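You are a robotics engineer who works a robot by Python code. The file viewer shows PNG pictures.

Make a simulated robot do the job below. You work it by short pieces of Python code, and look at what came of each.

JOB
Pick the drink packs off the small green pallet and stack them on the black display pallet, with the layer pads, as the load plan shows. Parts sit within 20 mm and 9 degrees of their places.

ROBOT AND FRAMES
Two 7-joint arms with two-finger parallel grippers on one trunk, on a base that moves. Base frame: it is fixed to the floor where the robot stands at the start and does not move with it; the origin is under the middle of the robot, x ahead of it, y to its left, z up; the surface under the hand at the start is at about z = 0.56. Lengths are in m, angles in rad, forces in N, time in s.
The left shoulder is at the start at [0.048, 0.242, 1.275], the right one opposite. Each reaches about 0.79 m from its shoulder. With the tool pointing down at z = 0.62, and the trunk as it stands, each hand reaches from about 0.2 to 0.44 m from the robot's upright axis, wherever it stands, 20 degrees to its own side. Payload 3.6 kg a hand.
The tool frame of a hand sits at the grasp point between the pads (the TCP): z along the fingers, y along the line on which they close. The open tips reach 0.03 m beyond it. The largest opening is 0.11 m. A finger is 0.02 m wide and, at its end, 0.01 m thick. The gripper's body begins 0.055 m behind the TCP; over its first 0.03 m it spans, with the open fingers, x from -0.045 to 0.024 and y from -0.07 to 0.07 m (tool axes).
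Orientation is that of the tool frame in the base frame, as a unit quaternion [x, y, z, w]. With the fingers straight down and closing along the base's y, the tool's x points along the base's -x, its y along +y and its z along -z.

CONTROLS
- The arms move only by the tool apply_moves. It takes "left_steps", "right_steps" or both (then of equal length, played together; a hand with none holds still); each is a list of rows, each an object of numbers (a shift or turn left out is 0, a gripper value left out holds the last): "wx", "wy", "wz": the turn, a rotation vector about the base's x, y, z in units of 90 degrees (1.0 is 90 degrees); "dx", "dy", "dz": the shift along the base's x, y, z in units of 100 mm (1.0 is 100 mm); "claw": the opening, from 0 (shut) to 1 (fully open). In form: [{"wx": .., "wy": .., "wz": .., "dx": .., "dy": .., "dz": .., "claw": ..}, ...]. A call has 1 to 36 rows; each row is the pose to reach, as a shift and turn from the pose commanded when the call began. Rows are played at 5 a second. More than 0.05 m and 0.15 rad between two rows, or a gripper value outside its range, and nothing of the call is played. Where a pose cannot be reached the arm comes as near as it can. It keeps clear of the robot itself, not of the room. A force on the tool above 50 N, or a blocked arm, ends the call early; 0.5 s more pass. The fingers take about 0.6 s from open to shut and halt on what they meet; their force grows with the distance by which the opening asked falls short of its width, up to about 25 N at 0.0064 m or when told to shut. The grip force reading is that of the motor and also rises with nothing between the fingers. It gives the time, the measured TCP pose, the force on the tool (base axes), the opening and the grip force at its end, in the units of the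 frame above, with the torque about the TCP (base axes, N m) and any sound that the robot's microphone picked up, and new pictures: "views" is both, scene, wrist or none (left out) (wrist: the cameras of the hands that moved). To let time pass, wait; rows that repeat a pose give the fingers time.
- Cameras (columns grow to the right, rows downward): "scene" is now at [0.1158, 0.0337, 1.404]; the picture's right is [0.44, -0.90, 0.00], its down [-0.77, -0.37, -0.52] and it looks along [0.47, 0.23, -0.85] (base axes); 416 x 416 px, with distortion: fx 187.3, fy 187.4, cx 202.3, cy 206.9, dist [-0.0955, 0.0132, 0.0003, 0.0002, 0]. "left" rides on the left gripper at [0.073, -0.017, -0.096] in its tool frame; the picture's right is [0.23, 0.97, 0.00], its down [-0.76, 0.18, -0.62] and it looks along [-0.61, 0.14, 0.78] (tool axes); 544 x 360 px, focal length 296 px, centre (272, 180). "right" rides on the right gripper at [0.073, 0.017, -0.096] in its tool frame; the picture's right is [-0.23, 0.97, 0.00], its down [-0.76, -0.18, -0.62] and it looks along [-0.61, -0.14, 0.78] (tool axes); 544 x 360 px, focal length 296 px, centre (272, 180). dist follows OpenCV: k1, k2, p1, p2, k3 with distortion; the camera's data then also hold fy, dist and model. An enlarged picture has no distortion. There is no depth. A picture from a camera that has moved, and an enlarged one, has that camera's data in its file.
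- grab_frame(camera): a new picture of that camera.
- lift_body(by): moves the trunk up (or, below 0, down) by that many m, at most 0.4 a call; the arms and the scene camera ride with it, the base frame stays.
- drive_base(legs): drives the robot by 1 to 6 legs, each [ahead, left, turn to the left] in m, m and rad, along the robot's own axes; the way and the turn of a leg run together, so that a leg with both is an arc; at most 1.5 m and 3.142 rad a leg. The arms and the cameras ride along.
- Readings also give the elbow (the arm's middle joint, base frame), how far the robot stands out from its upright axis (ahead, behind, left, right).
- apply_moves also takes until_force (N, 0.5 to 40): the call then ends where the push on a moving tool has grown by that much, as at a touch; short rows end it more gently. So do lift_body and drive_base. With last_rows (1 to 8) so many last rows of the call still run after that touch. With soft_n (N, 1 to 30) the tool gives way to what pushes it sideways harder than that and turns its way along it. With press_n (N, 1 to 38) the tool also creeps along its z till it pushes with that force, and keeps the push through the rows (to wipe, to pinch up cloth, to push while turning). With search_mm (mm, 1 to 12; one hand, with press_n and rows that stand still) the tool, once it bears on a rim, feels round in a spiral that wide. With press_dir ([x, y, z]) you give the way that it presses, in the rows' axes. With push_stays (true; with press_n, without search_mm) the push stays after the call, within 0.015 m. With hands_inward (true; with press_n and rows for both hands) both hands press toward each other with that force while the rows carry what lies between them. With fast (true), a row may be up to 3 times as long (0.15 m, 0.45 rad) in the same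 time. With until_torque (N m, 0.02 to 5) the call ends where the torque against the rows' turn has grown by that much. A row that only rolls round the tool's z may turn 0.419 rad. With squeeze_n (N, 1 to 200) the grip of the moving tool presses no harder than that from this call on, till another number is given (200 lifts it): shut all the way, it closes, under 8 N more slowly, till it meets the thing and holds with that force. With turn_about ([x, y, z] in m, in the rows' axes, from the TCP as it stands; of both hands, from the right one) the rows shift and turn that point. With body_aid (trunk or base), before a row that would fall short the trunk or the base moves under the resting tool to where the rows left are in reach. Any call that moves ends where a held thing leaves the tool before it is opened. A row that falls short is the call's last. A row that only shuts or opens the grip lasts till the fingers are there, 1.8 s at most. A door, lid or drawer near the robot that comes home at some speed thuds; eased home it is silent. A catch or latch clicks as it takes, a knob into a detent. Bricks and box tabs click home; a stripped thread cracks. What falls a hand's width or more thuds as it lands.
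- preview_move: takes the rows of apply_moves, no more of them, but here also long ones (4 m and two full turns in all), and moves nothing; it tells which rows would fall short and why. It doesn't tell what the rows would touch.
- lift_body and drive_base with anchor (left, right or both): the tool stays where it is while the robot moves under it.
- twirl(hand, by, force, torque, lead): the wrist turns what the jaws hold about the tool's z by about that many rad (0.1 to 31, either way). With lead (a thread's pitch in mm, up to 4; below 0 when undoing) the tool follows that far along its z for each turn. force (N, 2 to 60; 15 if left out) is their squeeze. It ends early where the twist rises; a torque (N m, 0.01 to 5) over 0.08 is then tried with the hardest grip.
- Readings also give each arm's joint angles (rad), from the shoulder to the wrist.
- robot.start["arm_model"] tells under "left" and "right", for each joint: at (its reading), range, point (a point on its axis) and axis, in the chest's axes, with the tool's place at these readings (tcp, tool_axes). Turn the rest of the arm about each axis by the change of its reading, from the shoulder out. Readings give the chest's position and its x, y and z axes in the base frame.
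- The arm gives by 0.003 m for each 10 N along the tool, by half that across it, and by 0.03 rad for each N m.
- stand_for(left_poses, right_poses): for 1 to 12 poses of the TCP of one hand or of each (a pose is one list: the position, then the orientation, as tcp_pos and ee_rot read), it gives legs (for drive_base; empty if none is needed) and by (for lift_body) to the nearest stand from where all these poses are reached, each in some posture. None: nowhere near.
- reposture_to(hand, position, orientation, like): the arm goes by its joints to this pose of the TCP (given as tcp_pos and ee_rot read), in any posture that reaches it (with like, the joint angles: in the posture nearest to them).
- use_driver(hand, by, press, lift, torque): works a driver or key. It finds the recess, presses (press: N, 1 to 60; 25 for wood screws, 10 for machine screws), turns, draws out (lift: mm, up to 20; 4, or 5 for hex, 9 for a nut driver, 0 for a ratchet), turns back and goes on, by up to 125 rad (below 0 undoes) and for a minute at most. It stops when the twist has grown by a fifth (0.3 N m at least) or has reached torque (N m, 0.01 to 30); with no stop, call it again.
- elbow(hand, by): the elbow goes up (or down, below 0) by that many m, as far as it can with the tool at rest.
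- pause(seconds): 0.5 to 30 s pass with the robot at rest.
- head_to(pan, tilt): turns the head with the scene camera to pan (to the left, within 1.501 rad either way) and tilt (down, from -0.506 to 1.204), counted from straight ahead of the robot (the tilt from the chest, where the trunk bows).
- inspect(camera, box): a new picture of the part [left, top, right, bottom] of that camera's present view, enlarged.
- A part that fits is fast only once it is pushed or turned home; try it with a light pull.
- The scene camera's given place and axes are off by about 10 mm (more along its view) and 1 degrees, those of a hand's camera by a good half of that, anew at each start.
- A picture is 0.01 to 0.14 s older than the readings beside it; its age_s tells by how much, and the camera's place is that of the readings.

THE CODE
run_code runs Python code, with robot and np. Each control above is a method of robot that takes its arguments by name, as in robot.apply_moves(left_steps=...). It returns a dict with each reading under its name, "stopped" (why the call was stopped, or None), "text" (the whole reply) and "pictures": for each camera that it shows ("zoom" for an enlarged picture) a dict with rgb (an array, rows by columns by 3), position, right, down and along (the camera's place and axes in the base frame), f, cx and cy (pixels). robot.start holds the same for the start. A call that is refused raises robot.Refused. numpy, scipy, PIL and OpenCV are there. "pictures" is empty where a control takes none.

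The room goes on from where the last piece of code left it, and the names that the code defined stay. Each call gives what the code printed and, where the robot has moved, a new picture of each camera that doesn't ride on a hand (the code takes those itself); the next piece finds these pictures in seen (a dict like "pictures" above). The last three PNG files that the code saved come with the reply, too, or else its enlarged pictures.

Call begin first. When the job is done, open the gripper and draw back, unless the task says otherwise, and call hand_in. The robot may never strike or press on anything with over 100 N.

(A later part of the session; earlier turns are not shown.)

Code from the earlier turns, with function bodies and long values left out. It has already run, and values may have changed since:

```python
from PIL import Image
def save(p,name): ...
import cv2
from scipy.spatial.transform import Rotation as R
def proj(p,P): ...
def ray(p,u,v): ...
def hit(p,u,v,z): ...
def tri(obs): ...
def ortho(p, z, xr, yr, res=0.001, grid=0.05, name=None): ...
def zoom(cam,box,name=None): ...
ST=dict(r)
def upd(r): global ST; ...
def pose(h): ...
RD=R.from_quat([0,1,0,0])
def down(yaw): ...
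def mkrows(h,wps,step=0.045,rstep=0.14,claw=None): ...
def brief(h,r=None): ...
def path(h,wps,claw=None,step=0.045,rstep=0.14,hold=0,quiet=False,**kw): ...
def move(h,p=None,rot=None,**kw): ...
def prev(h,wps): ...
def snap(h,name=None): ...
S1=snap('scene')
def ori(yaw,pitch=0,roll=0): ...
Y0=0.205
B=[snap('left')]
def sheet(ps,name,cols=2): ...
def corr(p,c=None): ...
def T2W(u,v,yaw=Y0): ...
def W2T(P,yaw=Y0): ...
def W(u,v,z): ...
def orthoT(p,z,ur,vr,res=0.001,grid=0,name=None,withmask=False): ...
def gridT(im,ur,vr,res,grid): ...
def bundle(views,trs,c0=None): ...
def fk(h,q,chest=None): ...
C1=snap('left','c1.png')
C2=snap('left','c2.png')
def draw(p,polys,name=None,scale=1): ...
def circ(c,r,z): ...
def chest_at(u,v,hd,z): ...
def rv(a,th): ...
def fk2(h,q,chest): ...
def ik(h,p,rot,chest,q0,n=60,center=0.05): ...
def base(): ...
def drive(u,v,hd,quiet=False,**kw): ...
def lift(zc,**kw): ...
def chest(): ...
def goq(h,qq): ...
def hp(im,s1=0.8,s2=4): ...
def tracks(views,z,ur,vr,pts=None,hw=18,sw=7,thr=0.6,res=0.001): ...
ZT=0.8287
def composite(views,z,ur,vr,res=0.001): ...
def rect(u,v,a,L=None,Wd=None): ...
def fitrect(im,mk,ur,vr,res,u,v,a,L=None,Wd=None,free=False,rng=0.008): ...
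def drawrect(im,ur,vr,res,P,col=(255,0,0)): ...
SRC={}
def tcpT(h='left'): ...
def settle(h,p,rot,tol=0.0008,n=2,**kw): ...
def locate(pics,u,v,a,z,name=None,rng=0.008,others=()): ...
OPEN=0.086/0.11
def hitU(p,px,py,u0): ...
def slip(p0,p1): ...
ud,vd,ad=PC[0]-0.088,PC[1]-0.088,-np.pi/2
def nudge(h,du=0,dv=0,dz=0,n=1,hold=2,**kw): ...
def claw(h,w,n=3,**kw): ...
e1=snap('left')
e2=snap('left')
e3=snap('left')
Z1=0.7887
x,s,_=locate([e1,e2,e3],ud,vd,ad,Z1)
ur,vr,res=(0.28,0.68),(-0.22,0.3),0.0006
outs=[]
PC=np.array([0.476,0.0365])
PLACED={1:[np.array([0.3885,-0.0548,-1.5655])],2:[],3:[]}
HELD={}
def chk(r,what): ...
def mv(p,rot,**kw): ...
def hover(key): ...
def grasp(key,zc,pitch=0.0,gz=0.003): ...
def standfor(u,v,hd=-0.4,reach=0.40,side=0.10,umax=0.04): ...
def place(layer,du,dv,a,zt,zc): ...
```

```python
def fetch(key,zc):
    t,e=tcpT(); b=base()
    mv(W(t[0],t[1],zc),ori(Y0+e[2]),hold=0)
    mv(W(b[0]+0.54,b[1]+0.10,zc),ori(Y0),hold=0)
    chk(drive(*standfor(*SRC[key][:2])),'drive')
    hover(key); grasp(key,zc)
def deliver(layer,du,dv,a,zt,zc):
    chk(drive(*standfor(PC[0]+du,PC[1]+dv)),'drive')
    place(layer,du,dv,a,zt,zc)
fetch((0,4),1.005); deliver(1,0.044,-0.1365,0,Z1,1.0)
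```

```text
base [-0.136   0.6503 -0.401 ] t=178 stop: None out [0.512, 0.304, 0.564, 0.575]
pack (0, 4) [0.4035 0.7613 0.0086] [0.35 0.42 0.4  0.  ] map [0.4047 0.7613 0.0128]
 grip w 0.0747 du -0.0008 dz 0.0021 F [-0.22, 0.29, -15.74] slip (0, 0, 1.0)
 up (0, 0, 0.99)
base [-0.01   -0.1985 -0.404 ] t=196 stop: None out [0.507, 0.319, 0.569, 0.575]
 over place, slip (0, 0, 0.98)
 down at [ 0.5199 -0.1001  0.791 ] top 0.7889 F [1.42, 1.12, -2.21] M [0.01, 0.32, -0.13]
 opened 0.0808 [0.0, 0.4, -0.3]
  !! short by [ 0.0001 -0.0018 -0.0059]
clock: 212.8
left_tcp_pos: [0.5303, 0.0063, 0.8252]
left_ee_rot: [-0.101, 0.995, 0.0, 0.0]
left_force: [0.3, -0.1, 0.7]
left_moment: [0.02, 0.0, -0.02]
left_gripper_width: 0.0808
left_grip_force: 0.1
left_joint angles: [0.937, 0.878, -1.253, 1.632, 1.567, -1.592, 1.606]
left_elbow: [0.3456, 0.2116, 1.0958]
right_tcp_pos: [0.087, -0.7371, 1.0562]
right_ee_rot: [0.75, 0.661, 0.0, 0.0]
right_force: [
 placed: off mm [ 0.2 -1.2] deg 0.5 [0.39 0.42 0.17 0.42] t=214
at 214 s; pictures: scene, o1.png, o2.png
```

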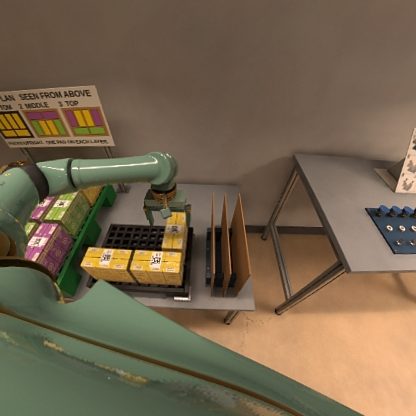

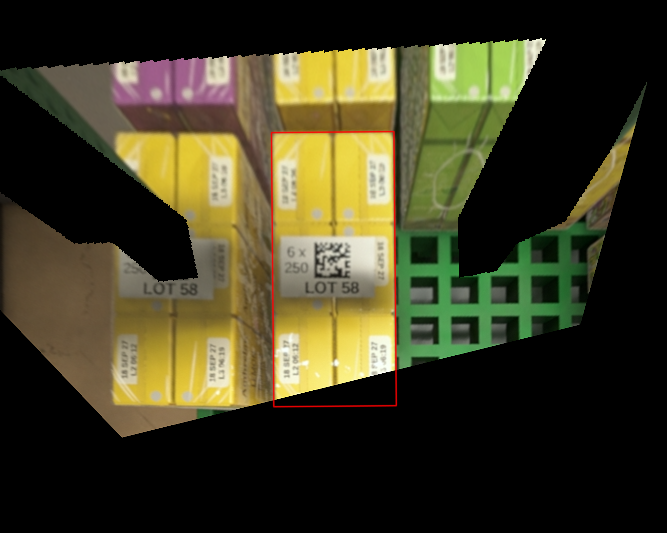

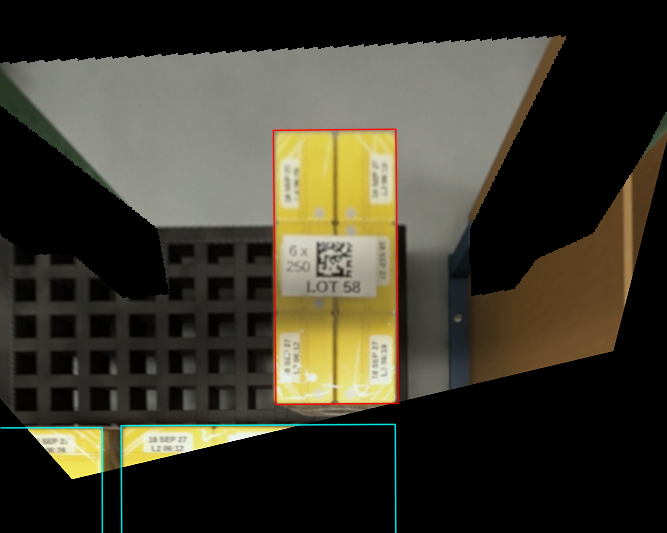

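```python
def place(layer,du,dv,a,zt,zc):
    ud,vd=PC+[du,dv]; rot=ori(Y0+a,HELD['pitch'])
    ut,vt=ud-HELD['du']*np.cos(a),vd-HELD['du']*np.sin(a); zt_=zt+HELD['dz']
    mv(W(ut,vt,zc),rot,step=0.02,rstep=0.1)
    sl=slip(HELD['g0'],snap('left')); print(' over place, slip',sl); assert max(abs(sl[0]),abs(sl[1]))<=4
    mv(W(ut,vt,zt_+0.148),rot,step=0.015); settle('left',W(ut,vt,zt_+0.148),rot,tol=0.0015,n=1)
    for dz in (0.07,0.04,0.008):
        chk(move('left',W(ut,vt,zt_+dz),rot,step=0.008,hold=1,until_force=7,quiet=True),'lowering')
    settle('left',W(ut,vt,zt_+0.007),rot)
    setdown(layer,ud,vd,ut,vt,a,rot,zt,zt_)
def setdown(layer,ud,vd,ut,vt,a,rot,zt,zt_):
    r=move('left',W(ut,vt,zt_-0.003),rot,step=0.002,hold=3,quiet=True); chk(r,'set'); f=r['left_mean force'][2]
    for _ in range(6):
        if f>-2.5: break
        r=nudge('left',dz=max(-0.003,f*0.0003)); f=r['left_mean force'][2]
    t,e=tcpT(); print(' down at',t,'top',round(t[2]-HELD['dz'],4),'F',r['left_mean force'],'M',r['left_moment'])
    assert f>-2.5 and abs(t[2]-zt_)<0.006
    r=claw('left',0.0805); print(' opened',r['left_gripper_width'],r['left_force'])
    t,e=tcpT(); r=upd(robot.apply_moves(left_steps=mkrows('left',[(W(ut,vt,t[2]+0.052),rot)],step=0.008),until_force=8)); chk(r,'retreat')
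    d=np.array([np.cos(a),np.sin(a)])
    mv(W(ut-0.04*d[0],vt-0.04*d[1],zt+0.12),ori(Y0+a,0.05),claw=1,hold=3); p=snap('left')
    x,s,_=locate([p],ud,vd,a,zt,'o2.png',others=PLACED[layer]); PLACED[layer].append(x)
    print(' placed: off mm',((x[:2]-[ud,vd])*1000).round(1),'deg %.1f'%np.degrees(x[2]-a),s,'t=%.0f'%ST['clock'])
    del SRC[HELD['key']]; HELD.clear()
fetch((0,5),1.005); deliver(1,0.044,-0.0455,0,Z1,1.0)
```

```text
base [-0.1209  0.7593 -0.405 ] t=223 stop: None out [0.509, 0.309, 0.565, 0.575]
pack (0, 5) [ 0.404   0.8569 -0.0064] [0.29 0.42 0.49 0.  ] map [ 0.4035  0.8571 -0.0129]
 grip w 0.0748 du -0.0007 dz 0.0022 F [0.04, -0.31, -15.69] slip (0, 0, 1.0)
 up (0, 0, 0.97)
base [-0.0157 -0.116  -0.408 ] t=240 stop: None out [0.502, 0.327, 0.565, 0.575]
 over place, slip (0, 0, 0.96)
 down at [ 0.5187 -0.0092  0.7899] top 0.7877 F [1.53, -1.47, 0.09] M [-0.02, -0.3, 0.0]
 opened 0.0808 [0.0, -0.4, 0.1]
 placed: off mm [1.  0.6] deg 0.0 [0.4  0.42 0.25 0.46] t=261
at 261 s; pictures: scene, o1.png, o2.png
```

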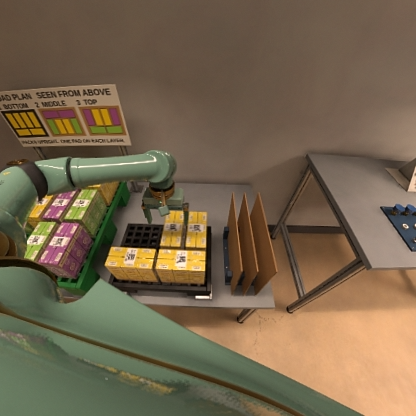

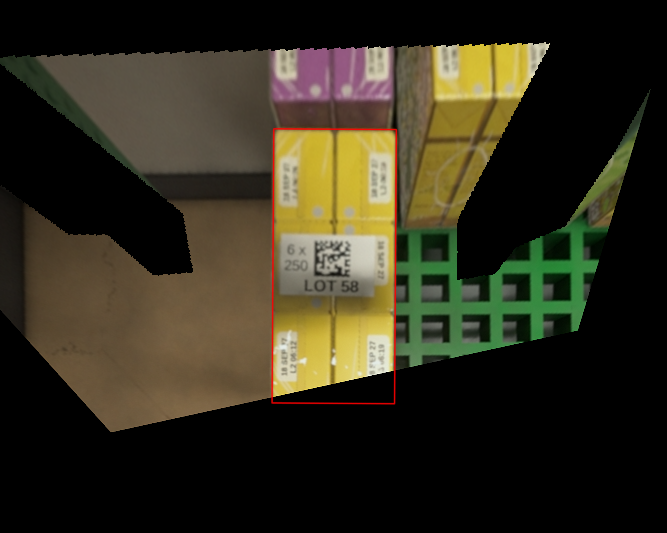

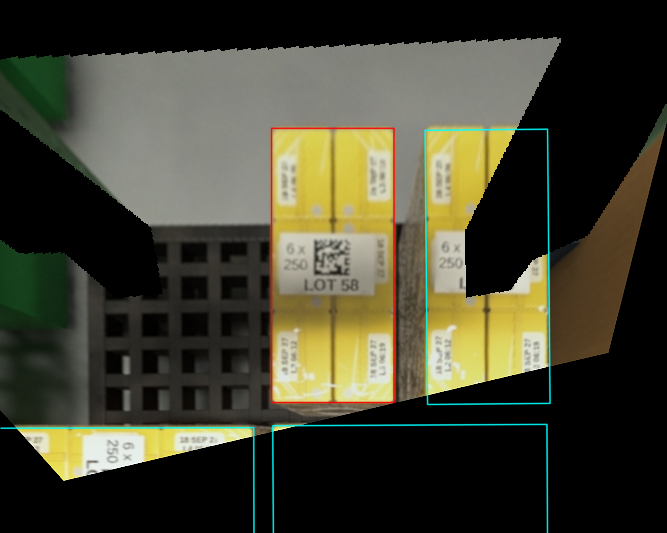

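```python
print('right foot',W2T(hit(seen['scene'],241,322,0.0)),'left foot',W2T(hit(corr(B[0]),341,22,0.0)),W2T(hit(corr(B[1]),362,23,0.0)))
print('other table foot',W2T(hit(seen['scene'],291,309,0.0)))
print('sign TR',W2T(tri([(seen['scene'],116,85),(S1,192,104)])[0]),'sign BR',W2T(tri([(seen['scene'],130,145),(S1,193,161)])[0]))
print('green near edge',W2T(hit(corr(B[0]),230,82,0.695)))
```

```text
right foot [ 0.3485 -0.3761  0.    ] left foot [0.3209 0.9257 0.    ] [0.3248 0.9219 0.    ]
other table foot [ 0.4339 -0.7287  0.    ]
sign TR [0.97   0.266  1.1664] sign BR [0.9106 0.2523 0.9164]
green near edge [0.2839 0.6207 0.695 ]
at 261 s; pictures: none, as the robot has not moved
```

```python
fetch((1,2),1.005); deliver(1,0.044,0.0455,0,Z1,1.0)
```

```text
base [ 0.0354  0.4644 -0.4   ] t=267 stop: None out [0.513, 0.316, 0.562, 0.576]
pack (1, 2) [0.5865 0.5708 0.0182] [0.37 0.44 0.33 0.  ] map [0.5873 0.571  0.0222]
 grip w 0.0744 du -0.0008 dz 0.0035 F [-0.29, -0.4, -15.65] slip (0, 0, 1.0)
 up (0, 0, 0.96)
base [-0.0229 -0.0226 -0.402 ] t=283 stop: None out [0.523, 0.316, 0.559, 0.576]
 over place, slip (0, 0, 0.98)
 down at [0.5194 0.0803 0.7933] top 0.7898 F [1.92, 0.92, 2.36] M [0.06, 0.36, -0.06]
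 opened 0.0805 [0.8, 0.5, 0.4]
 placed: off mm [ 0.5 -0.8] deg -0.2 [0.4  0.42 0.24 0.42] t=306
at 306 s; pictures: scene, o1.png, o2.png
```

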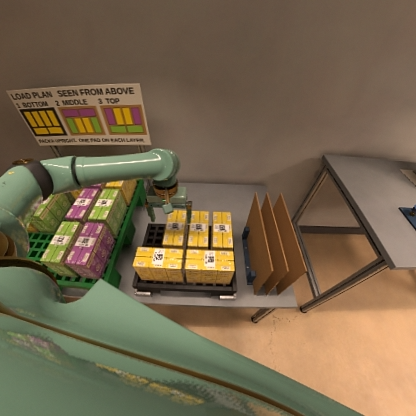

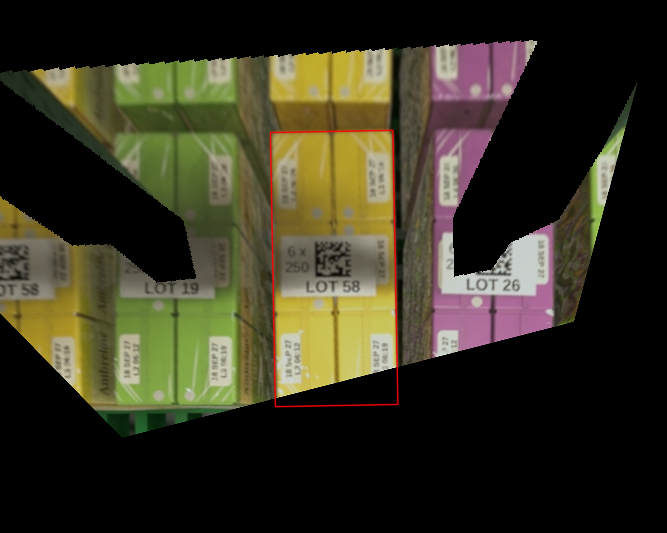

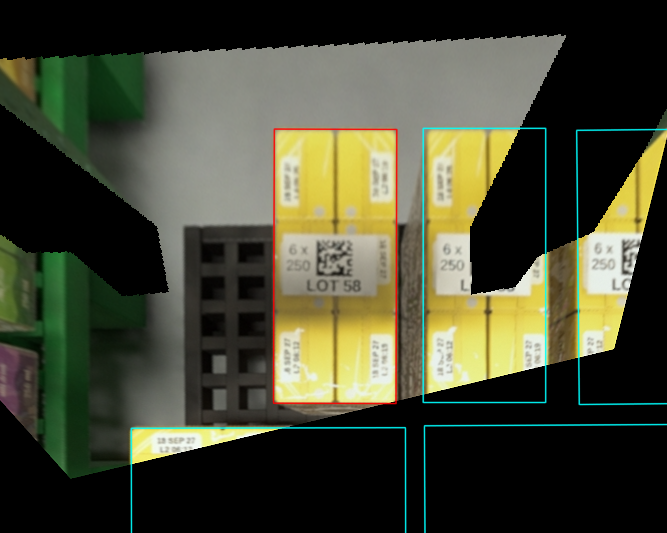

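```python
fetch((1,4),1.005); deliver(1,0.044,0.1365,0,Z1,1.0)
print(ST['text'])
```

```text
base [ 0.0402  0.6608 -0.405 ] t=312 stop: None out [0.511, 0.309, 0.562, 0.576]
pack (1, 4) [0.5855 0.763  0.0321] [0.3  0.44 0.34 0.  ] map [0.5857 0.7635 0.0414]
 grip w 0.0749 du 0.0017 dz 0.0017 F [-0.08, 0.28, -15.97] slip (0, 0, 1.0)
 up (0, 0, 0.98)
base [-0.012   0.0697 -0.385 ] t=328 stop: None out [0.516, 0.307, 0.564, 0.575]
 over place, slip (0, 0, 0.98)
 down at [0.5185 0.1712 0.7917] top 0.79 F [-1.84, 0.43, -0.26] M [0.02, 0.25, -0.1]
 opened 0.081 [-0.3, -0.6, -1.0]
 placed: off mm [-0.1 -2. ] deg -0.1 [0.23 0.4  0.22 0.45] t=348
clock: 347.8
left_tcp_pos: [0.4333, 0.2674, 0.9074]
left_ee_rot: [-0.1, 0.995, -0.003, -0.025]
left_force: [0.1, -0.7, 0.8]
left_mean force: [-0.57, 0.13, 0.62]
left_moment: [-0.02, 0.03, 0.0]
left_gripper_width: 0.1098
left_grip_force: 0.0
left_joint angles: [1.089, 0.998, -1.288, 1.909, 1.815, -1.792, 1.819]
left_elbow: [0.2783, 0.5057, 1.1393]
right_tcp_pos: [0.0373, -0.4761, 1.0566]
right_ee_rot: [0.744, 0.668, 0.0, -0.001]
right_force: [0.2, -0.9, 0.0]
right_mean force: [-0.35, -0.05, -0.02]
right_moment: [0.02, -0.04, 0.0]
right_gripper_width: 0.1099
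right_grip_force: 0.0
right_joint angles: [0.651, 2.466, -1.215, 2.314, -1.435, 0.949, -2.051]
right_elbow: [-0.1575, -0.3787, 1.4362]
left joints allow a turn about the tool's z of: [4.887, -1.222]
trunk travel left (down, up): [-0.353, 0.41]
robot x, y, heading: [-0.026, 0.0661, -0.18]
stands out: [0.478, 0.307, 0.56, 0.576]
chest position: [0.0113, 0.0568, 1.2388]
chest axes: [[0.9787, -0.1772, -0.1042], [0.1781, 0.984, 0.0001], [0.1025, -0.0187, 0.9946]]
head pan, tilt: [0.449, 0.848]
at 348 s; pictures: scene, o1.png, o2.png
```

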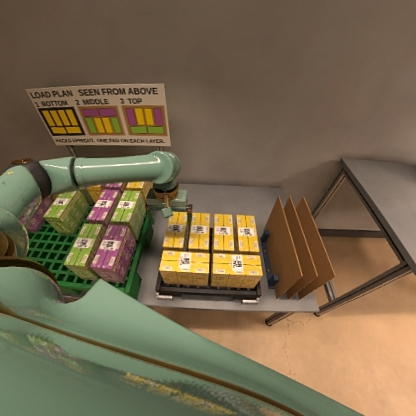

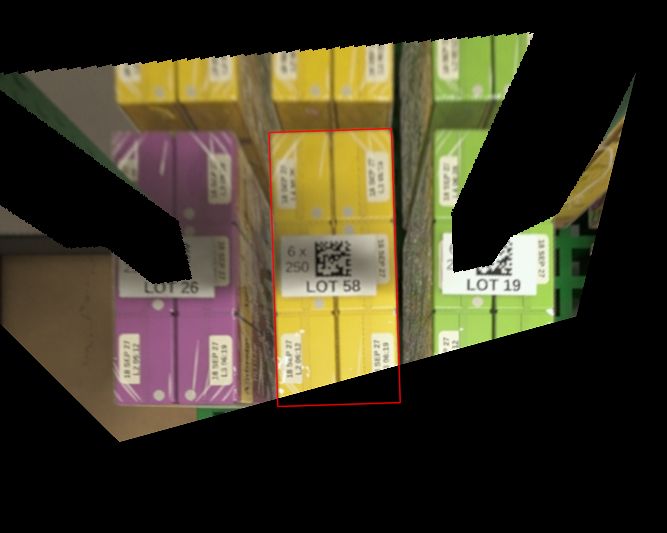

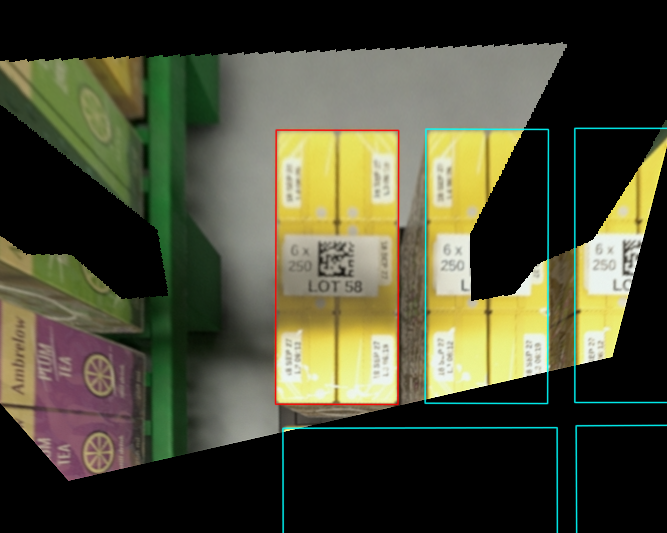

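```python
t,e=tcpT(); mv(W(t[0],t[1],1.0),ori(Y0))
chk(drive(-0.06,-0.35,-0.4),'drive')
PV=[]
for u_,v_,z_,yw,pt in ((0.36,-0.25,0.98,0,0.12),(0.50,-0.25,0.98,0,-0.1),(0.50,-0.17,0.97,-1.2,0.0),(0.42,-0.36,0.98,0.5,0.1)):
    mv(W(u_,v_,z_),ori(Y0+yw,pt),hold=3); PV.append(snap('left'))
sheet([cv2.resize(p['rgb'],None,fx=1.25,fy=1.25,interpolation=cv2.INTER_CUBIC) for p in PV],'l.png')
```

```text
base [-0.0618 -0.351  -0.402 ] t=352 stop: None out [0.47, 0.309, 0.57, 0.575]
at 361 s; pictures: scene, l.png
```

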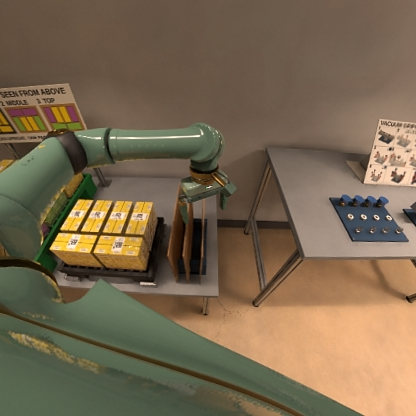

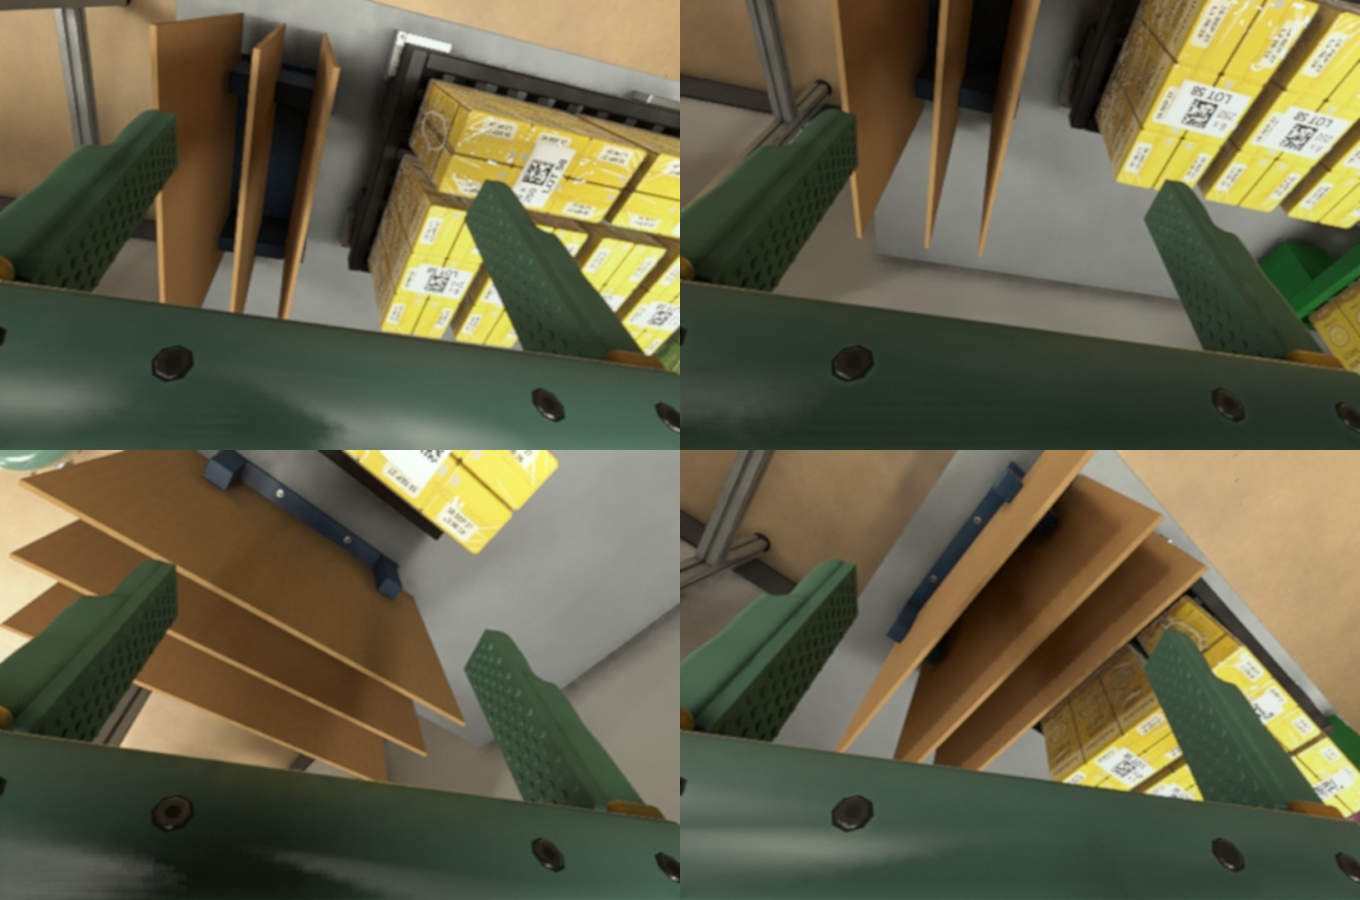

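```python
def sp(i,x,y): return (corr(PV[i]),(x-680*(i%2))/1.25,(y-450*(i//2))/1.25)
PADS={}
for nm,obs in {'1n':[sp(0,336,68),sp(2,21,481),sp(3,1206,567)],'1f':[sp(1,981,255),sp(2,464,724)],'2n':[sp(0,256,49),sp(2,11,554),sp(3,1161,518)],'2f':[sp(1,928,247),sp(2,426,755)],'3n':[sp(0,153,25),sp(2,2,625)],'3f':[sp(1,859,237),sp(3,840,750)],'1nb':[sp(0,324,34),sp(3,1150,531)],'3nb':[sp(0,243,14)]}.items():
    if len(obs)<2: print(nm,W2T(hit(*obs[0],0.568))); continue
    X,e=tri(obs); PADS[nm]=W2T(X); print(nm,PADS[nm],e)
orthoT(PV[0],0.828,(0.3,0.72),(-0.42,-0.15),res=0.0005,grid=0.05,name='o1.png');orthoT(PV[2],0.828,(0.3,0.72),(-0.42,-0.15),res=0.0005,grid=0.05,name='o2.png');
```

```text
1n [ 0.3402 -0.2489  0.8268] [array([0.8, 0.8]), array([0. , 0.4]), array([ 0.2, -0.9])]
1f [ 0.688  -0.2447  0.8272] [array([-0.1,  0.3]), array([-0.2, -0.3])]
2n [ 0.3409 -0.2987  0.827 ] [array([1.2, 1.7]), array([0.5, 0.7]), array([ 1., -2.])]
2f [ 0.6886 -0.2948  0.8275] [array([-0.1,  0.4]), array([-0.2, -0.4])]
3n [ 0.3408 -0.3603  0.8262] [array([-0.3,  0.2]), array([-0.1, -0.3])]
3f [ 0.6761 -0.3554  0.8228] [array([  1.9, -10.8]), array([-6. ,  9.7])]
1nb [ 0.3358 -0.2567  0.7251] [array([1.2, 6.6]), array([ 2.7, -5.7])]
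3nb [ 0.3417 -0.3546  0.568 ]
at 361 s; pictures: o1.png, o2.png
```

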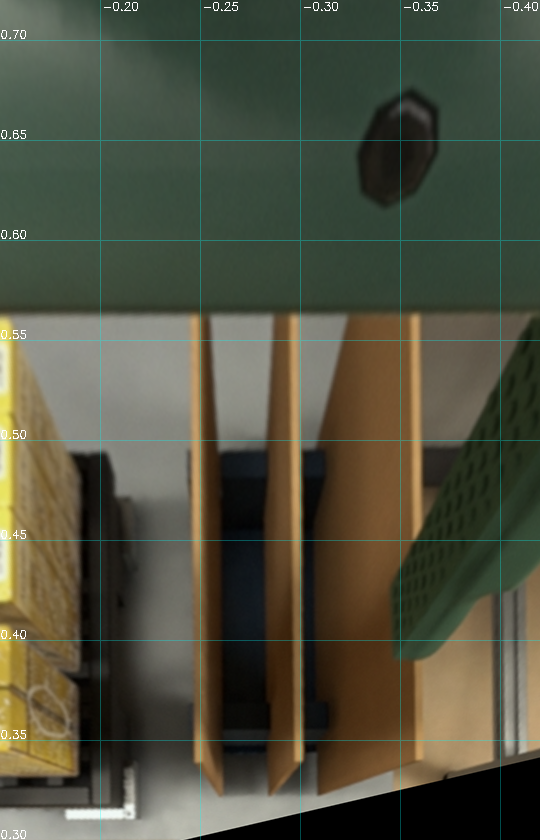

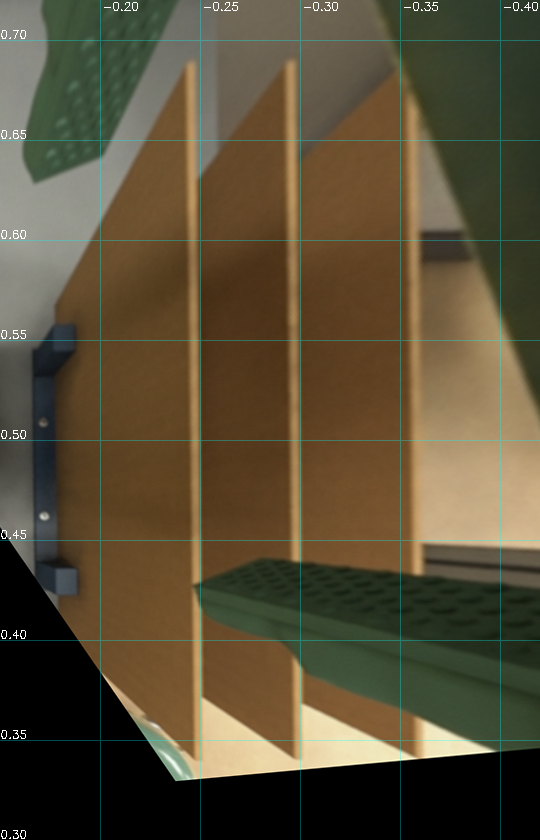

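```python
def padori(sgn,pitch,yaw=0): return R.from_euler('z',Y0+yaw)*R.from_euler('y',-pitch)*R.from_euler('z',sgn*np.pi/2)*RD
def simpath(wps,ch,q):
    pa,ra=wps[0]
    for pb,rb in wps:
        dv=(rb*ra.inv()).as_rotvec(); mx=0; me=0
        for t in np.linspace(0.125,1,8):
            qn,e,er,pts=ik('left',pa+(pb-pa)*t,R.from_rotvec(dv*t)*ra,ch,q,n=14,center=0.01); mx=max(mx,np.abs(qn-q).max()); q=qn; me=max(me,e+er*0.1)
        print('  ',W2T(pb),q.round(2),'err %.4f maxstep %.2f'%(me,mx),'elbow',W2T(pts[3])); pa,ra=pb,rb
for sgn in (-1,1):
    print(sgn)
    wps=[(W(0.244,0.003,1.14),ori(Y0)),(W(0.18,0.0365,1.10),padori(sgn,0)),(W(0.25,0.0365,1.05),padori(sgn,0.5)),(W(0.30,0.0365,1.02),padori(sgn,1.0)),(W(0.319,0.0365,0.98),padori(sgn,np.pi/2)),(W(0.319,0.0365,0.79),padori(sgn,np.pi/2)),(W(0.27,0.0365,0.79),padori(sgn,np.pi/2))]
    simpath(wps,chest_at(-0.33,-0.10,-0.4,1.2),np.array([1.5,0.9,-1.4,1.9,2.1,-1.95,1.9]))
```

```text
-1
   [0.244 0.003 1.14 ] [ 2.    0.92 -1.65  1.59  2.56 -2.2   1.86] err 0.0000 maxstep 0.48 elbow [0.0858 0.2375 1.2683]
   [0.18   0.0365 1.1   ] [ 1.8   1.14 -1.45  1.95  2.52 -2.23  0.46] err 0.0000 maxstep 0.18 elbow [0.0598 0.2918 1.2254]
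   [0.25   0.0365 1.05  ] [ 1.57  1.19 -1.41  2.08  1.68 -1.83  0.29] err 0.0000 maxstep 0.11 elbow [0.0514 0.304  1.1917]
   [0.3    0.0365 1.02  ] [ 1.32  1.2  -1.45  2.13  0.83 -1.57  0.42] err 0.0000 maxstep 0.11 elbow [0.0445 0.3076 1.1562]
   [0.319  0.0365 0.98  ] [ 1.    1.07 -1.51  1.93 -0.09 -1.61  0.85] err 0.0000 maxstep 0.13 elbow [0.0417 0.2877 1.0943]
   [0.319  0.0365 0.79  ] [ 0.72  0.72 -1.54  1.25 -0.44 -1.5   1.22] err 0.0000 maxstep 0.12 elbow [0.0242 0.211  0.9958]
   [0.27   0.0365 0.79  ] [ 0.58  0.76 -1.44  1.42 -0.48 -1.61  1.17] err 0.0000 maxstep 0.02 elbow [-0.0002  0.2342  0.9856]
1
   [0.244 0.003 1.14 ] [ 2.    0.92 -1.65  1.59  2.56 -2.2   1.86] err 0.0000 maxstep 0.48 elbow [0.0858 0.2375 1.2683]
   [0.18   0.0365 1.1   ] [ 2.68  0.9  -2.54  1.96  2.51 -1.51  2.97] err 0.0411 maxstep 0.34 elbow [0.0205 0.2673 1.3643]
   [0.25   0.0365 1.05  ] [ 2.49  0.99 -2.54  2.09  1.65 -1.24  2.97] err 0.0664 maxstep 0.12 elbow [0.0399 0.2783 1.3218]
   [0.3    0.0365 1.02  ] [ 0.42  0.65 -0.2   2.13  0.67 -1.82  2.89] err 0.0529 maxstep 0.61 elbow [-0.014   0.2293  0.9714]
   [0.319  0.0365 0.98  ] [ 0.12  0.25  0.01  1.93 -0.5  -0.71  2.61] err 0.0000 maxstep 0.16 elbow [-0.1204  0.1584  0.8981]
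   [0.319  0.0365 0.79  ] [ 0.32 -0.3   0.76  1.25 -1.06  0.44  1.97] err 0.0000 maxstep 0.19 elbow [-0.1321 -0.0024  0.9088]
   [0.27   0.0365 0.79  ] [ 0.12 -0.32  0.6   1.42 -0.8   0.36  1.87] err 0.0000 maxstep 0.03 elbow [-0.1871  0.0119  0.8987]
at 361 s; pictures: none, as the robot has not moved
```

```python
def padgrip(u,v,zt=0.827,depth=0.024,yaw=0.011):
    rot=ori(Y0+yaw)
    mv(W(u,v,0.95),rot,claw=0.03/0.11,hold=1)
    mv(W(u,v,zt+0.045),rot,step=0.02,hold=3); settle('left',W(u,v,zt+0.045),rot); h0=snap('left')
    z=zt+0.03-depth
    chk(move('left',W(u,v,z),rot,step=0.008,hold=2,until_force=5,quiet=True),'descent'); settle('left',W(u,v,z),rot,n=1,until_force=5)
    r=claw('left',0); t,e=tcpT(); brief('left'); print(t,e)
    HELD.update(depth=zt+0.03-t[2],du=u-t[0],g0=snap('left'))
    assert 0.0005<r['left_gripper_width']<0.007
    r=move('left',W(u,v,z+0.08),rot,step=0.008,hold=3,until_force=6); chk(r,'draw'); print(r['left_mean force'])
    h2=snap('left')
    r=mv(W(u,v,1.14),rot,step=0.02); brief('left')
    sheet([h0,HELD['g0'],h2,snap('left')],'l.png')
padgrip(0.514,-0.247); print(HELD['depth'],HELD['du'])
```

```text
left t=369 pos [ 0.5547 -0.1369  0.8322] rpy [-0.2  0.1 12.2] F [0.7, -1.6, -0.3] M [-0.3, -0.07, -0.04] w 0.0036 g 25.1 stop: None
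[ 0.5152 -0.247   0.8322] [-0.0038  0.0024  0.0075]
left t=373 pos [ 0.5549 -0.1369  0.9122] rpy [ 0.4  0.3 12.3] F [0.3, 0.8, -0.5] M [0.03, 0.03, 0.01] w 0.0036 g 24.2 stop: None
[0.11, 0.01, -0.57]
left t=376 pos [ 0.5527 -0.1361  1.1403] rpy [ 0.3 -0.3 12.2] F [0.5, 0.2, -0.9] M [0.0, -0.01, 0.03] w 0.0036 g 24.6 stop: None
0.024799999999999933 -0.0012167839220053045
at 376 s; pictures: scene, l.png
```

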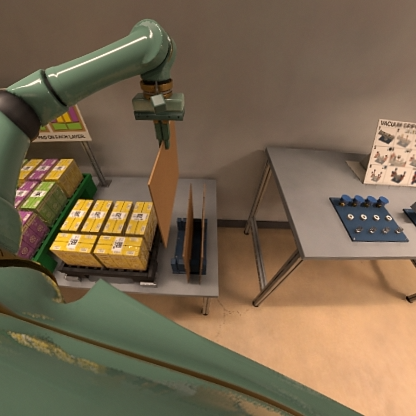

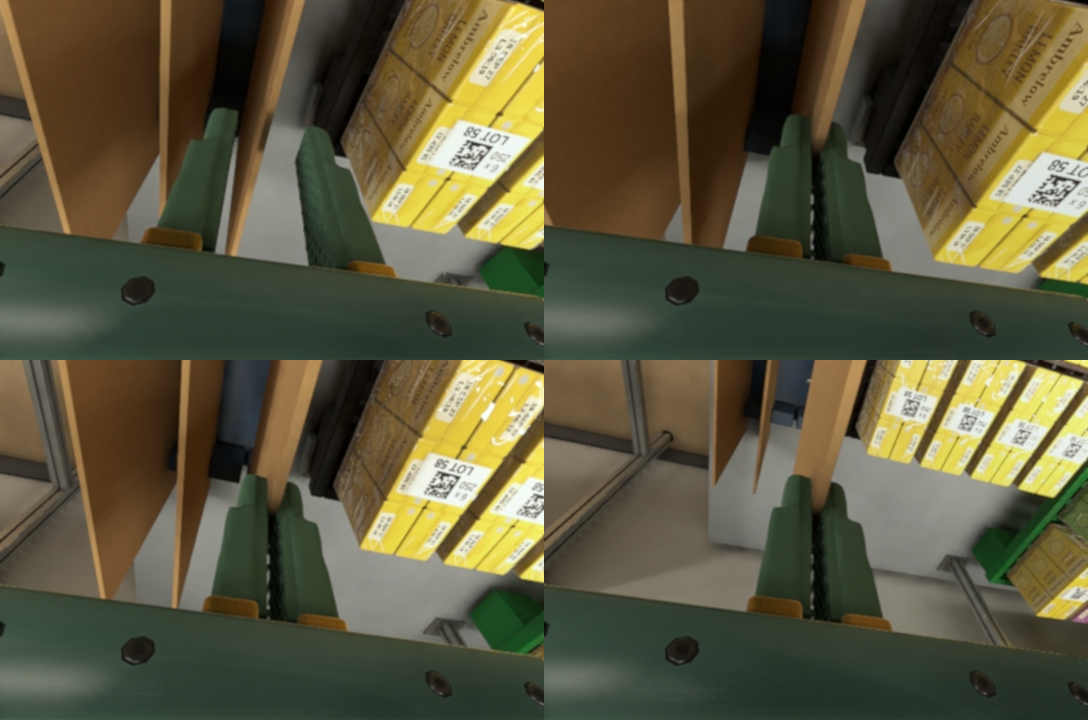

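```python
r=robot.head_to(pan=-1.5,tilt=0.6); a1=r['pictures']['scene']
r=robot.head_to(pan=1.5,tilt=0.6); a2=r['pictures']['scene']
upd(robot.head_to(pan=0.6,tilt=0.85))
sheet([cv2.resize(p['rgb'],None,fx=1.5,fy=1.5) for p in (a1,a2)],'l.png')
```

```text
at 383 s; pictures: scene, l.png
```

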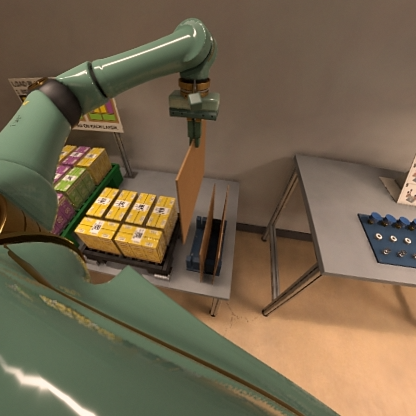

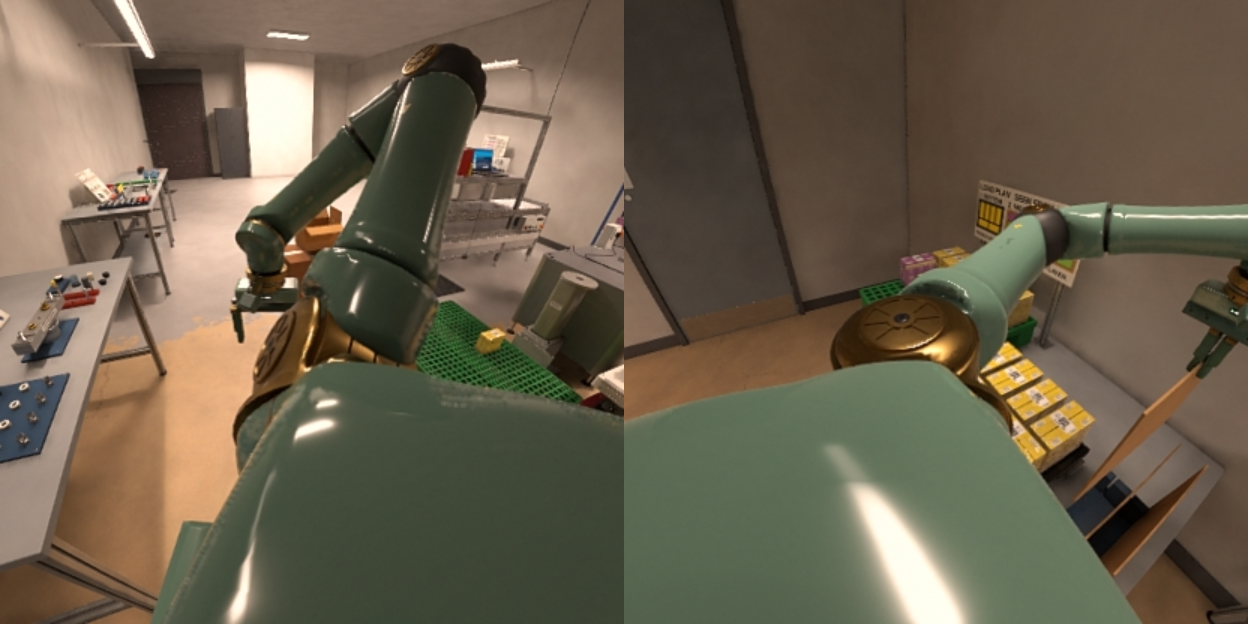

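```python
for px in ((420,362),(500,380),(580,403),(450,302),(420,320)):
    print(px,W2T(hit(a1,px[0]/1.5,px[1]/1.5,0.14)))
print('boxes',W2T(hit(a1,290/1.5,280/1.5,0.3)))
print('chest-hidden edge', [W2T(hit(a1,x/1.5,y/1.5,0.0)).round(2) for x,y in ((240,470),(245,400),(290,320))])
sheet([draw(C2,[(circ(W(-0.33,-0.10,0),0.28,0.0),(255,0,0))]),draw(C1,[(circ(W(-0.33,-0.10,0),0.28,0.0),(255,0,0))])],'l.png')
```

```text
(420, 362) [-1.1474 -1.4228  0.14  ]
(500, 380) [-1.5225 -1.1194  0.14  ]
(580, 403) [-1.8404 -0.8034  0.14  ]
(450, 302) [-1.8584 -1.9289  0.14  ]
(420, 320) [-1.4385 -1.7995  0.14  ]
boxes [-0.5936 -2.4458  0.3   ]
chest-hidden edge [array([ 0.05, -1.19,  0.  ]), array([-0.05, -1.61, -0.  ]), array([-0.54, -2.31,  0.  ])]
at 383 s; pictures: l.png
```

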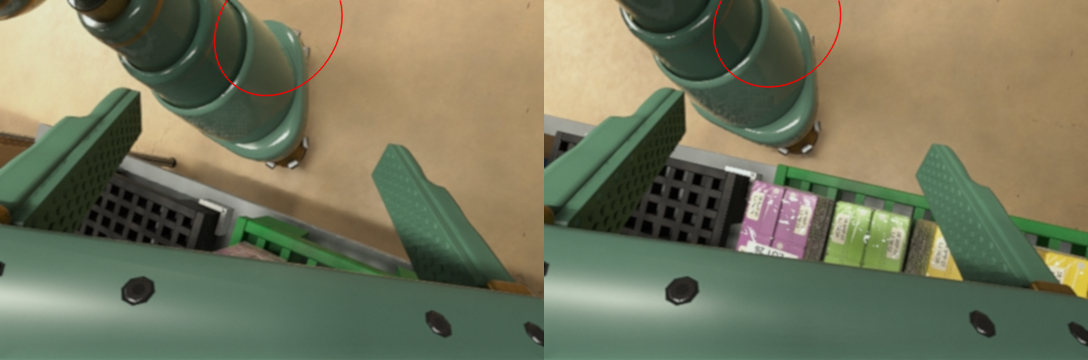

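```python
chk(drive(-0.33,-0.10,-0.4),'drive'); brief('left')
def padswing(zt):
    dz=zt-Z1
    wps=[(W(0.18,PC[1],1.13+dz),padori(-1,0)),(W(0.24,PC[1],1.09+dz),padori(-1,0.5)),(W(0.29,PC[1],1.04+dz),padori(-1,1.0)),(W(0.317,PC[1],0.96+dz),padori(-1,np.pi/2))]
    tx=robot.preview_move(left_steps=mkrows('left',wps+[(W(0.317,PC[1],zt),None)]))['text']; print(tx); assert tx.startswith('every')
    chk(path('left',wps[:1],step=0.03,rstep=0.09,quiet=True),'swing')
    chk(path('left',wps[1:],step=0.03,rstep=0.07,hold=2),'swing')
    print(ST['left_joint angles'])
padswing(Z1); h3=snap('left','l.png')
z1=zoom('scene',[120,110,320,310],'z1.png')
```

```text
base [-0.3325 -0.0959 -0.404 ] t=385 stop: None out [0.539, 0.311, 0.55, 0.575]
left t=385 pos [0.2398 0.0531 1.1404] rpy [ 0.3 -0.3 12.1] F [-1.4, 0.2, -0.4] M [0.02, 0.0, 0.01] w 0.0036 g 24.6 stop: None
every row is in reach
left t=395 pos [0.3024 0.1    0.9596] rpy [ 89.9   0.  -78.3] F [-0.3, -0.4, -0.7] M [0.0, 0.09, 0.03] w 0.0033 g 25.0 stop: None
[0.56, 0.942, -1.063, 1.794, -0.391, -1.433, 0.726]
at 395 s; pictures: scene, l.png, z1.png
```

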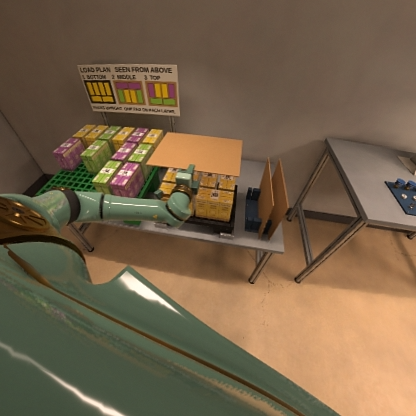

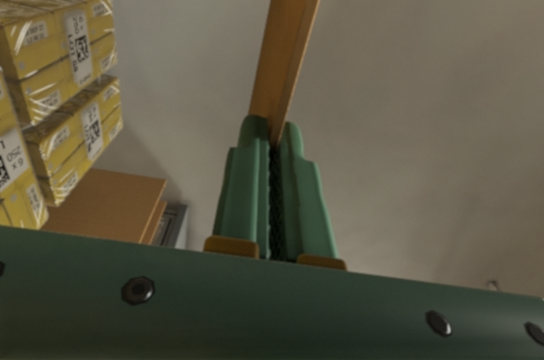

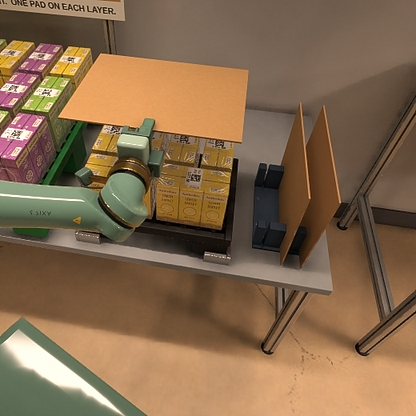

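```python
HZ=padori(-1,np.pi/2)
vl=PC[1]-0.001
mv(W(0.313,vl,Z1+0.03),HZ,step=0.02); settle('left',W(0.313,vl,Z1+0.03),HZ); print(tcpT()[0]); h4=snap('left')
r=move('left',W(0.313,vl,Z1+0.0025),HZ,step=0.003,hold=3,until_force=3); print(tcpT()[0]); h5=snap('left')
sheet([h4,h5],'l.png'); z1=zoom('scene',[140,140,270,270],'z1.png')
```

```text
[0.3127 0.0362 0.8179]
left t=401 pos [0.3009 0.0973 0.7919] rpy [ 90.    0.1 -78.3] F [0.5, 0.0, -0.1] M [-0.02, 0.01, -0.06] w 0.0033 g 24.2 stop: None
[0.3144 0.034  0.7919]
at 401 s; pictures: scene, l.png, z1.png
```

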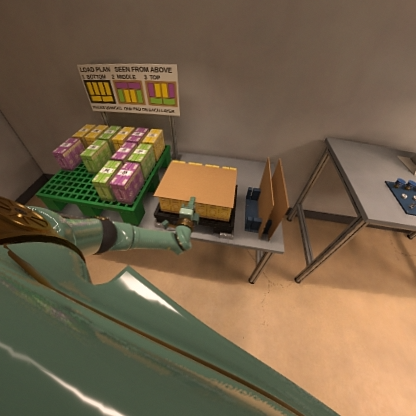

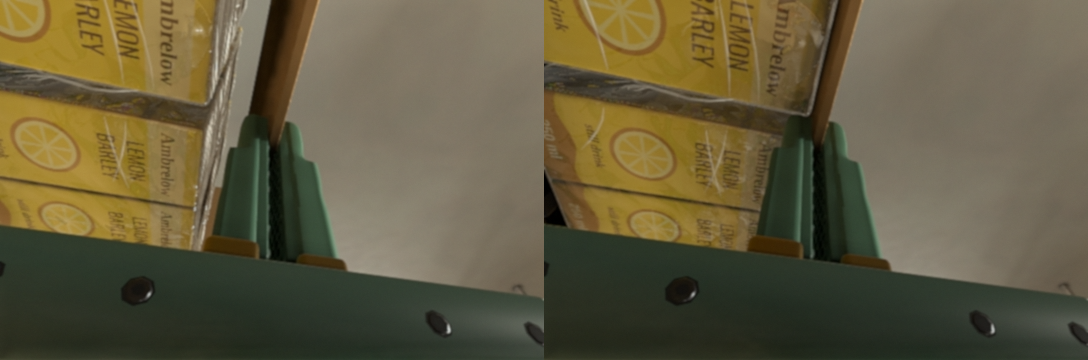

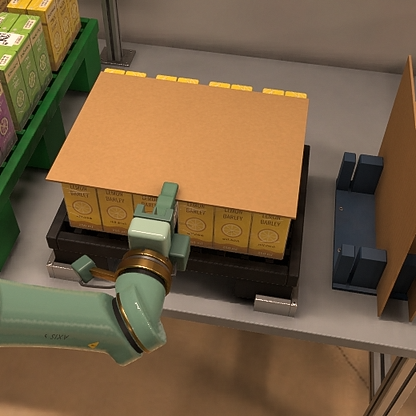

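```python
def padpush(zt,uend=0.3155):
    claw('left',0.024); t,e=tcpT()
    mv(W(0.27,vl,t[2]),HZ,step=0.01); claw('left',0.0)
    zp=zt+0.007
    mv(W(0.278,vl,zp),HZ); settle('left',W(0.278,vl,zp),HZ); h6=snap('left')
    r=move('left',W(uend,vl,zp),HZ,step=0.003,hold=3,until_force=4); print(tcpT()[0]); h7=snap('left')
    mv(W(0.27,vl,zp),HZ,step=0.015)
    sheet([h6,h7],'l.png')
padpush(Z1); z1=zoom('scene',[140,140,270,270],'z1.png')
```

```text
left t=410 pos [0.3034 0.1002 0.7952] rpy [ 90.    0.2 -78.2] F [-0.3, 0.3, 0.5] M [0.02, -0.03, -0.05] w 0.0 g 19.2 stop: None
[0.3174 0.0363 0.7952]
at 411 s; pictures: scene, l.png, z1.png
```

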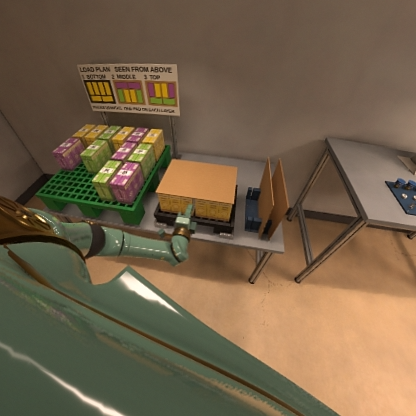

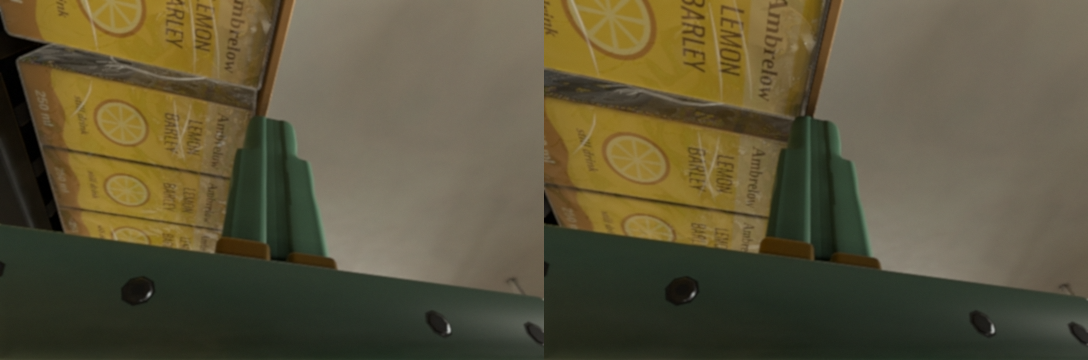

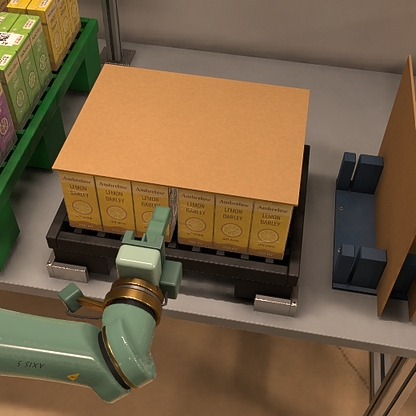

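```python
def unswing(zt):
    dz=zt-Z1
    chk(path('left',[(W(0.27,vl,0.96+dz),HZ),(W(0.26,PC[1],1.02+dz),padori(-1,0.8)),(W(0.22,PC[1],1.05+dz),padori(-1,0))],claw=1,step=0.04,rstep=0.12,quiet=True),'unswing')
    mv(W(0.22,PC[1],1.05+dz),ori(Y0))
def padlook(zt):
    ps=[]
    for u_,v_,z_,pt in ((0.33,PC[1],zt+0.25,0.15),(0.36,PC[1]-0.1,zt+0.25,0.15)):
        mv(W(u_,v_,z_),ori(Y0,pt),hold=3); ps.append(snap('left'))
    ur,vr,res=(0.28,0.68),(-0.22,0.3),0.0006
    im,mk=composite(ps,zt+0.004,ur,vr,res)
    drawrect(im,ur,vr,res,rect(PC[0],PC[1],0,0.26,0.35),(0,255,255)); Image.fromarray(im).save('o1.png'); return ps
HELD.clear(); unswing(Z1); chk(drive(-0.15,-0.08,-0.4),'drive'); ps=padlook(Z1); print(ST['left_joint angles'])
```

```text
base [-0.1481 -0.0835 -0.402 ] t=421 stop: None out [0.502, 0.323, 0.58, 0.575]
[1.464, 0.798, -1.323, 1.772, 2.332, -2.135, 2.117]
at 424 s; pictures: scene, o1.png
```

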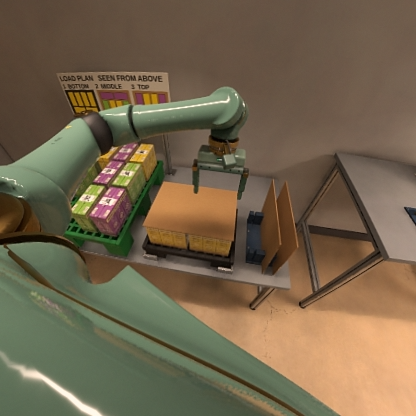

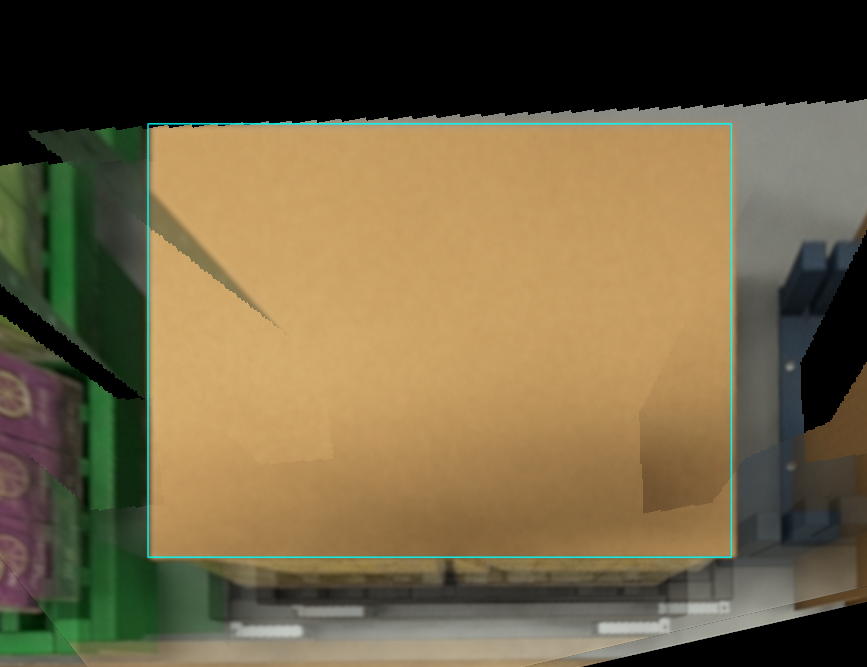

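```python
Z2=0.926
lift(1.30)
fetch((0,0),1.095); deliver(2,0.088,-0.088,-np.pi/2,Z2,1.09); print(ST['left_joint angles'])
```

```text
chest [-0.1018, -0.1154, 1.299] [0.9774, -0.2006, -0.0666] stop: None
base [-0.132   0.2753 -0.408 ] t=431 stop: None out [0.505, 0.315, 0.559, 0.576]
pack (0, 0) [ 0.4082  0.379  -0.0111] [0.35 0.25 0.47 0.  ] map [ 0.4069  0.3768 -0.0142]
 grip w 0.075 du -0.0005 dz 0.0011 F [-0.07, 0.11, -15.84] slip (0, 0, 1.0)
 up (0, -8, 0.9)
base [ 0.0286 -0.1522 -0.405 ] t=449 stop: None out [0.506, 0.309, 0.561, 0.575]
 over place, slip (0, -9, 0.89)
Traceback (most recent call last):
  File "code60", line 4, in <module>
    fetch((0,0),1.095); deliver(2,0.088,-0.088,-np.pi/2,Z2,1.09); print(ST['left_joint angles'])
                        ~~~~~~~^^^^^^^^^^^^^^^^^^^^^^^^^^^^^^^^^
  File "code45", line 10, in deliver
    place(layer,du,dv,a,zt,zc)
    ~~~~~^^^^^^^^^^^^^^^^^^^^^
  File "code46", line 6, in place
    sl=slip(HELD['g0'],snap('left')); print(' over place, slip',sl); assert max(abs(sl[0]),abs(sl[1]))<=4
                                                                            ^^^^^^^^^^^^^^^^^^^^^^^^^^^^^
AssertionError
at 453 s; pictures: scene, o1.png
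```

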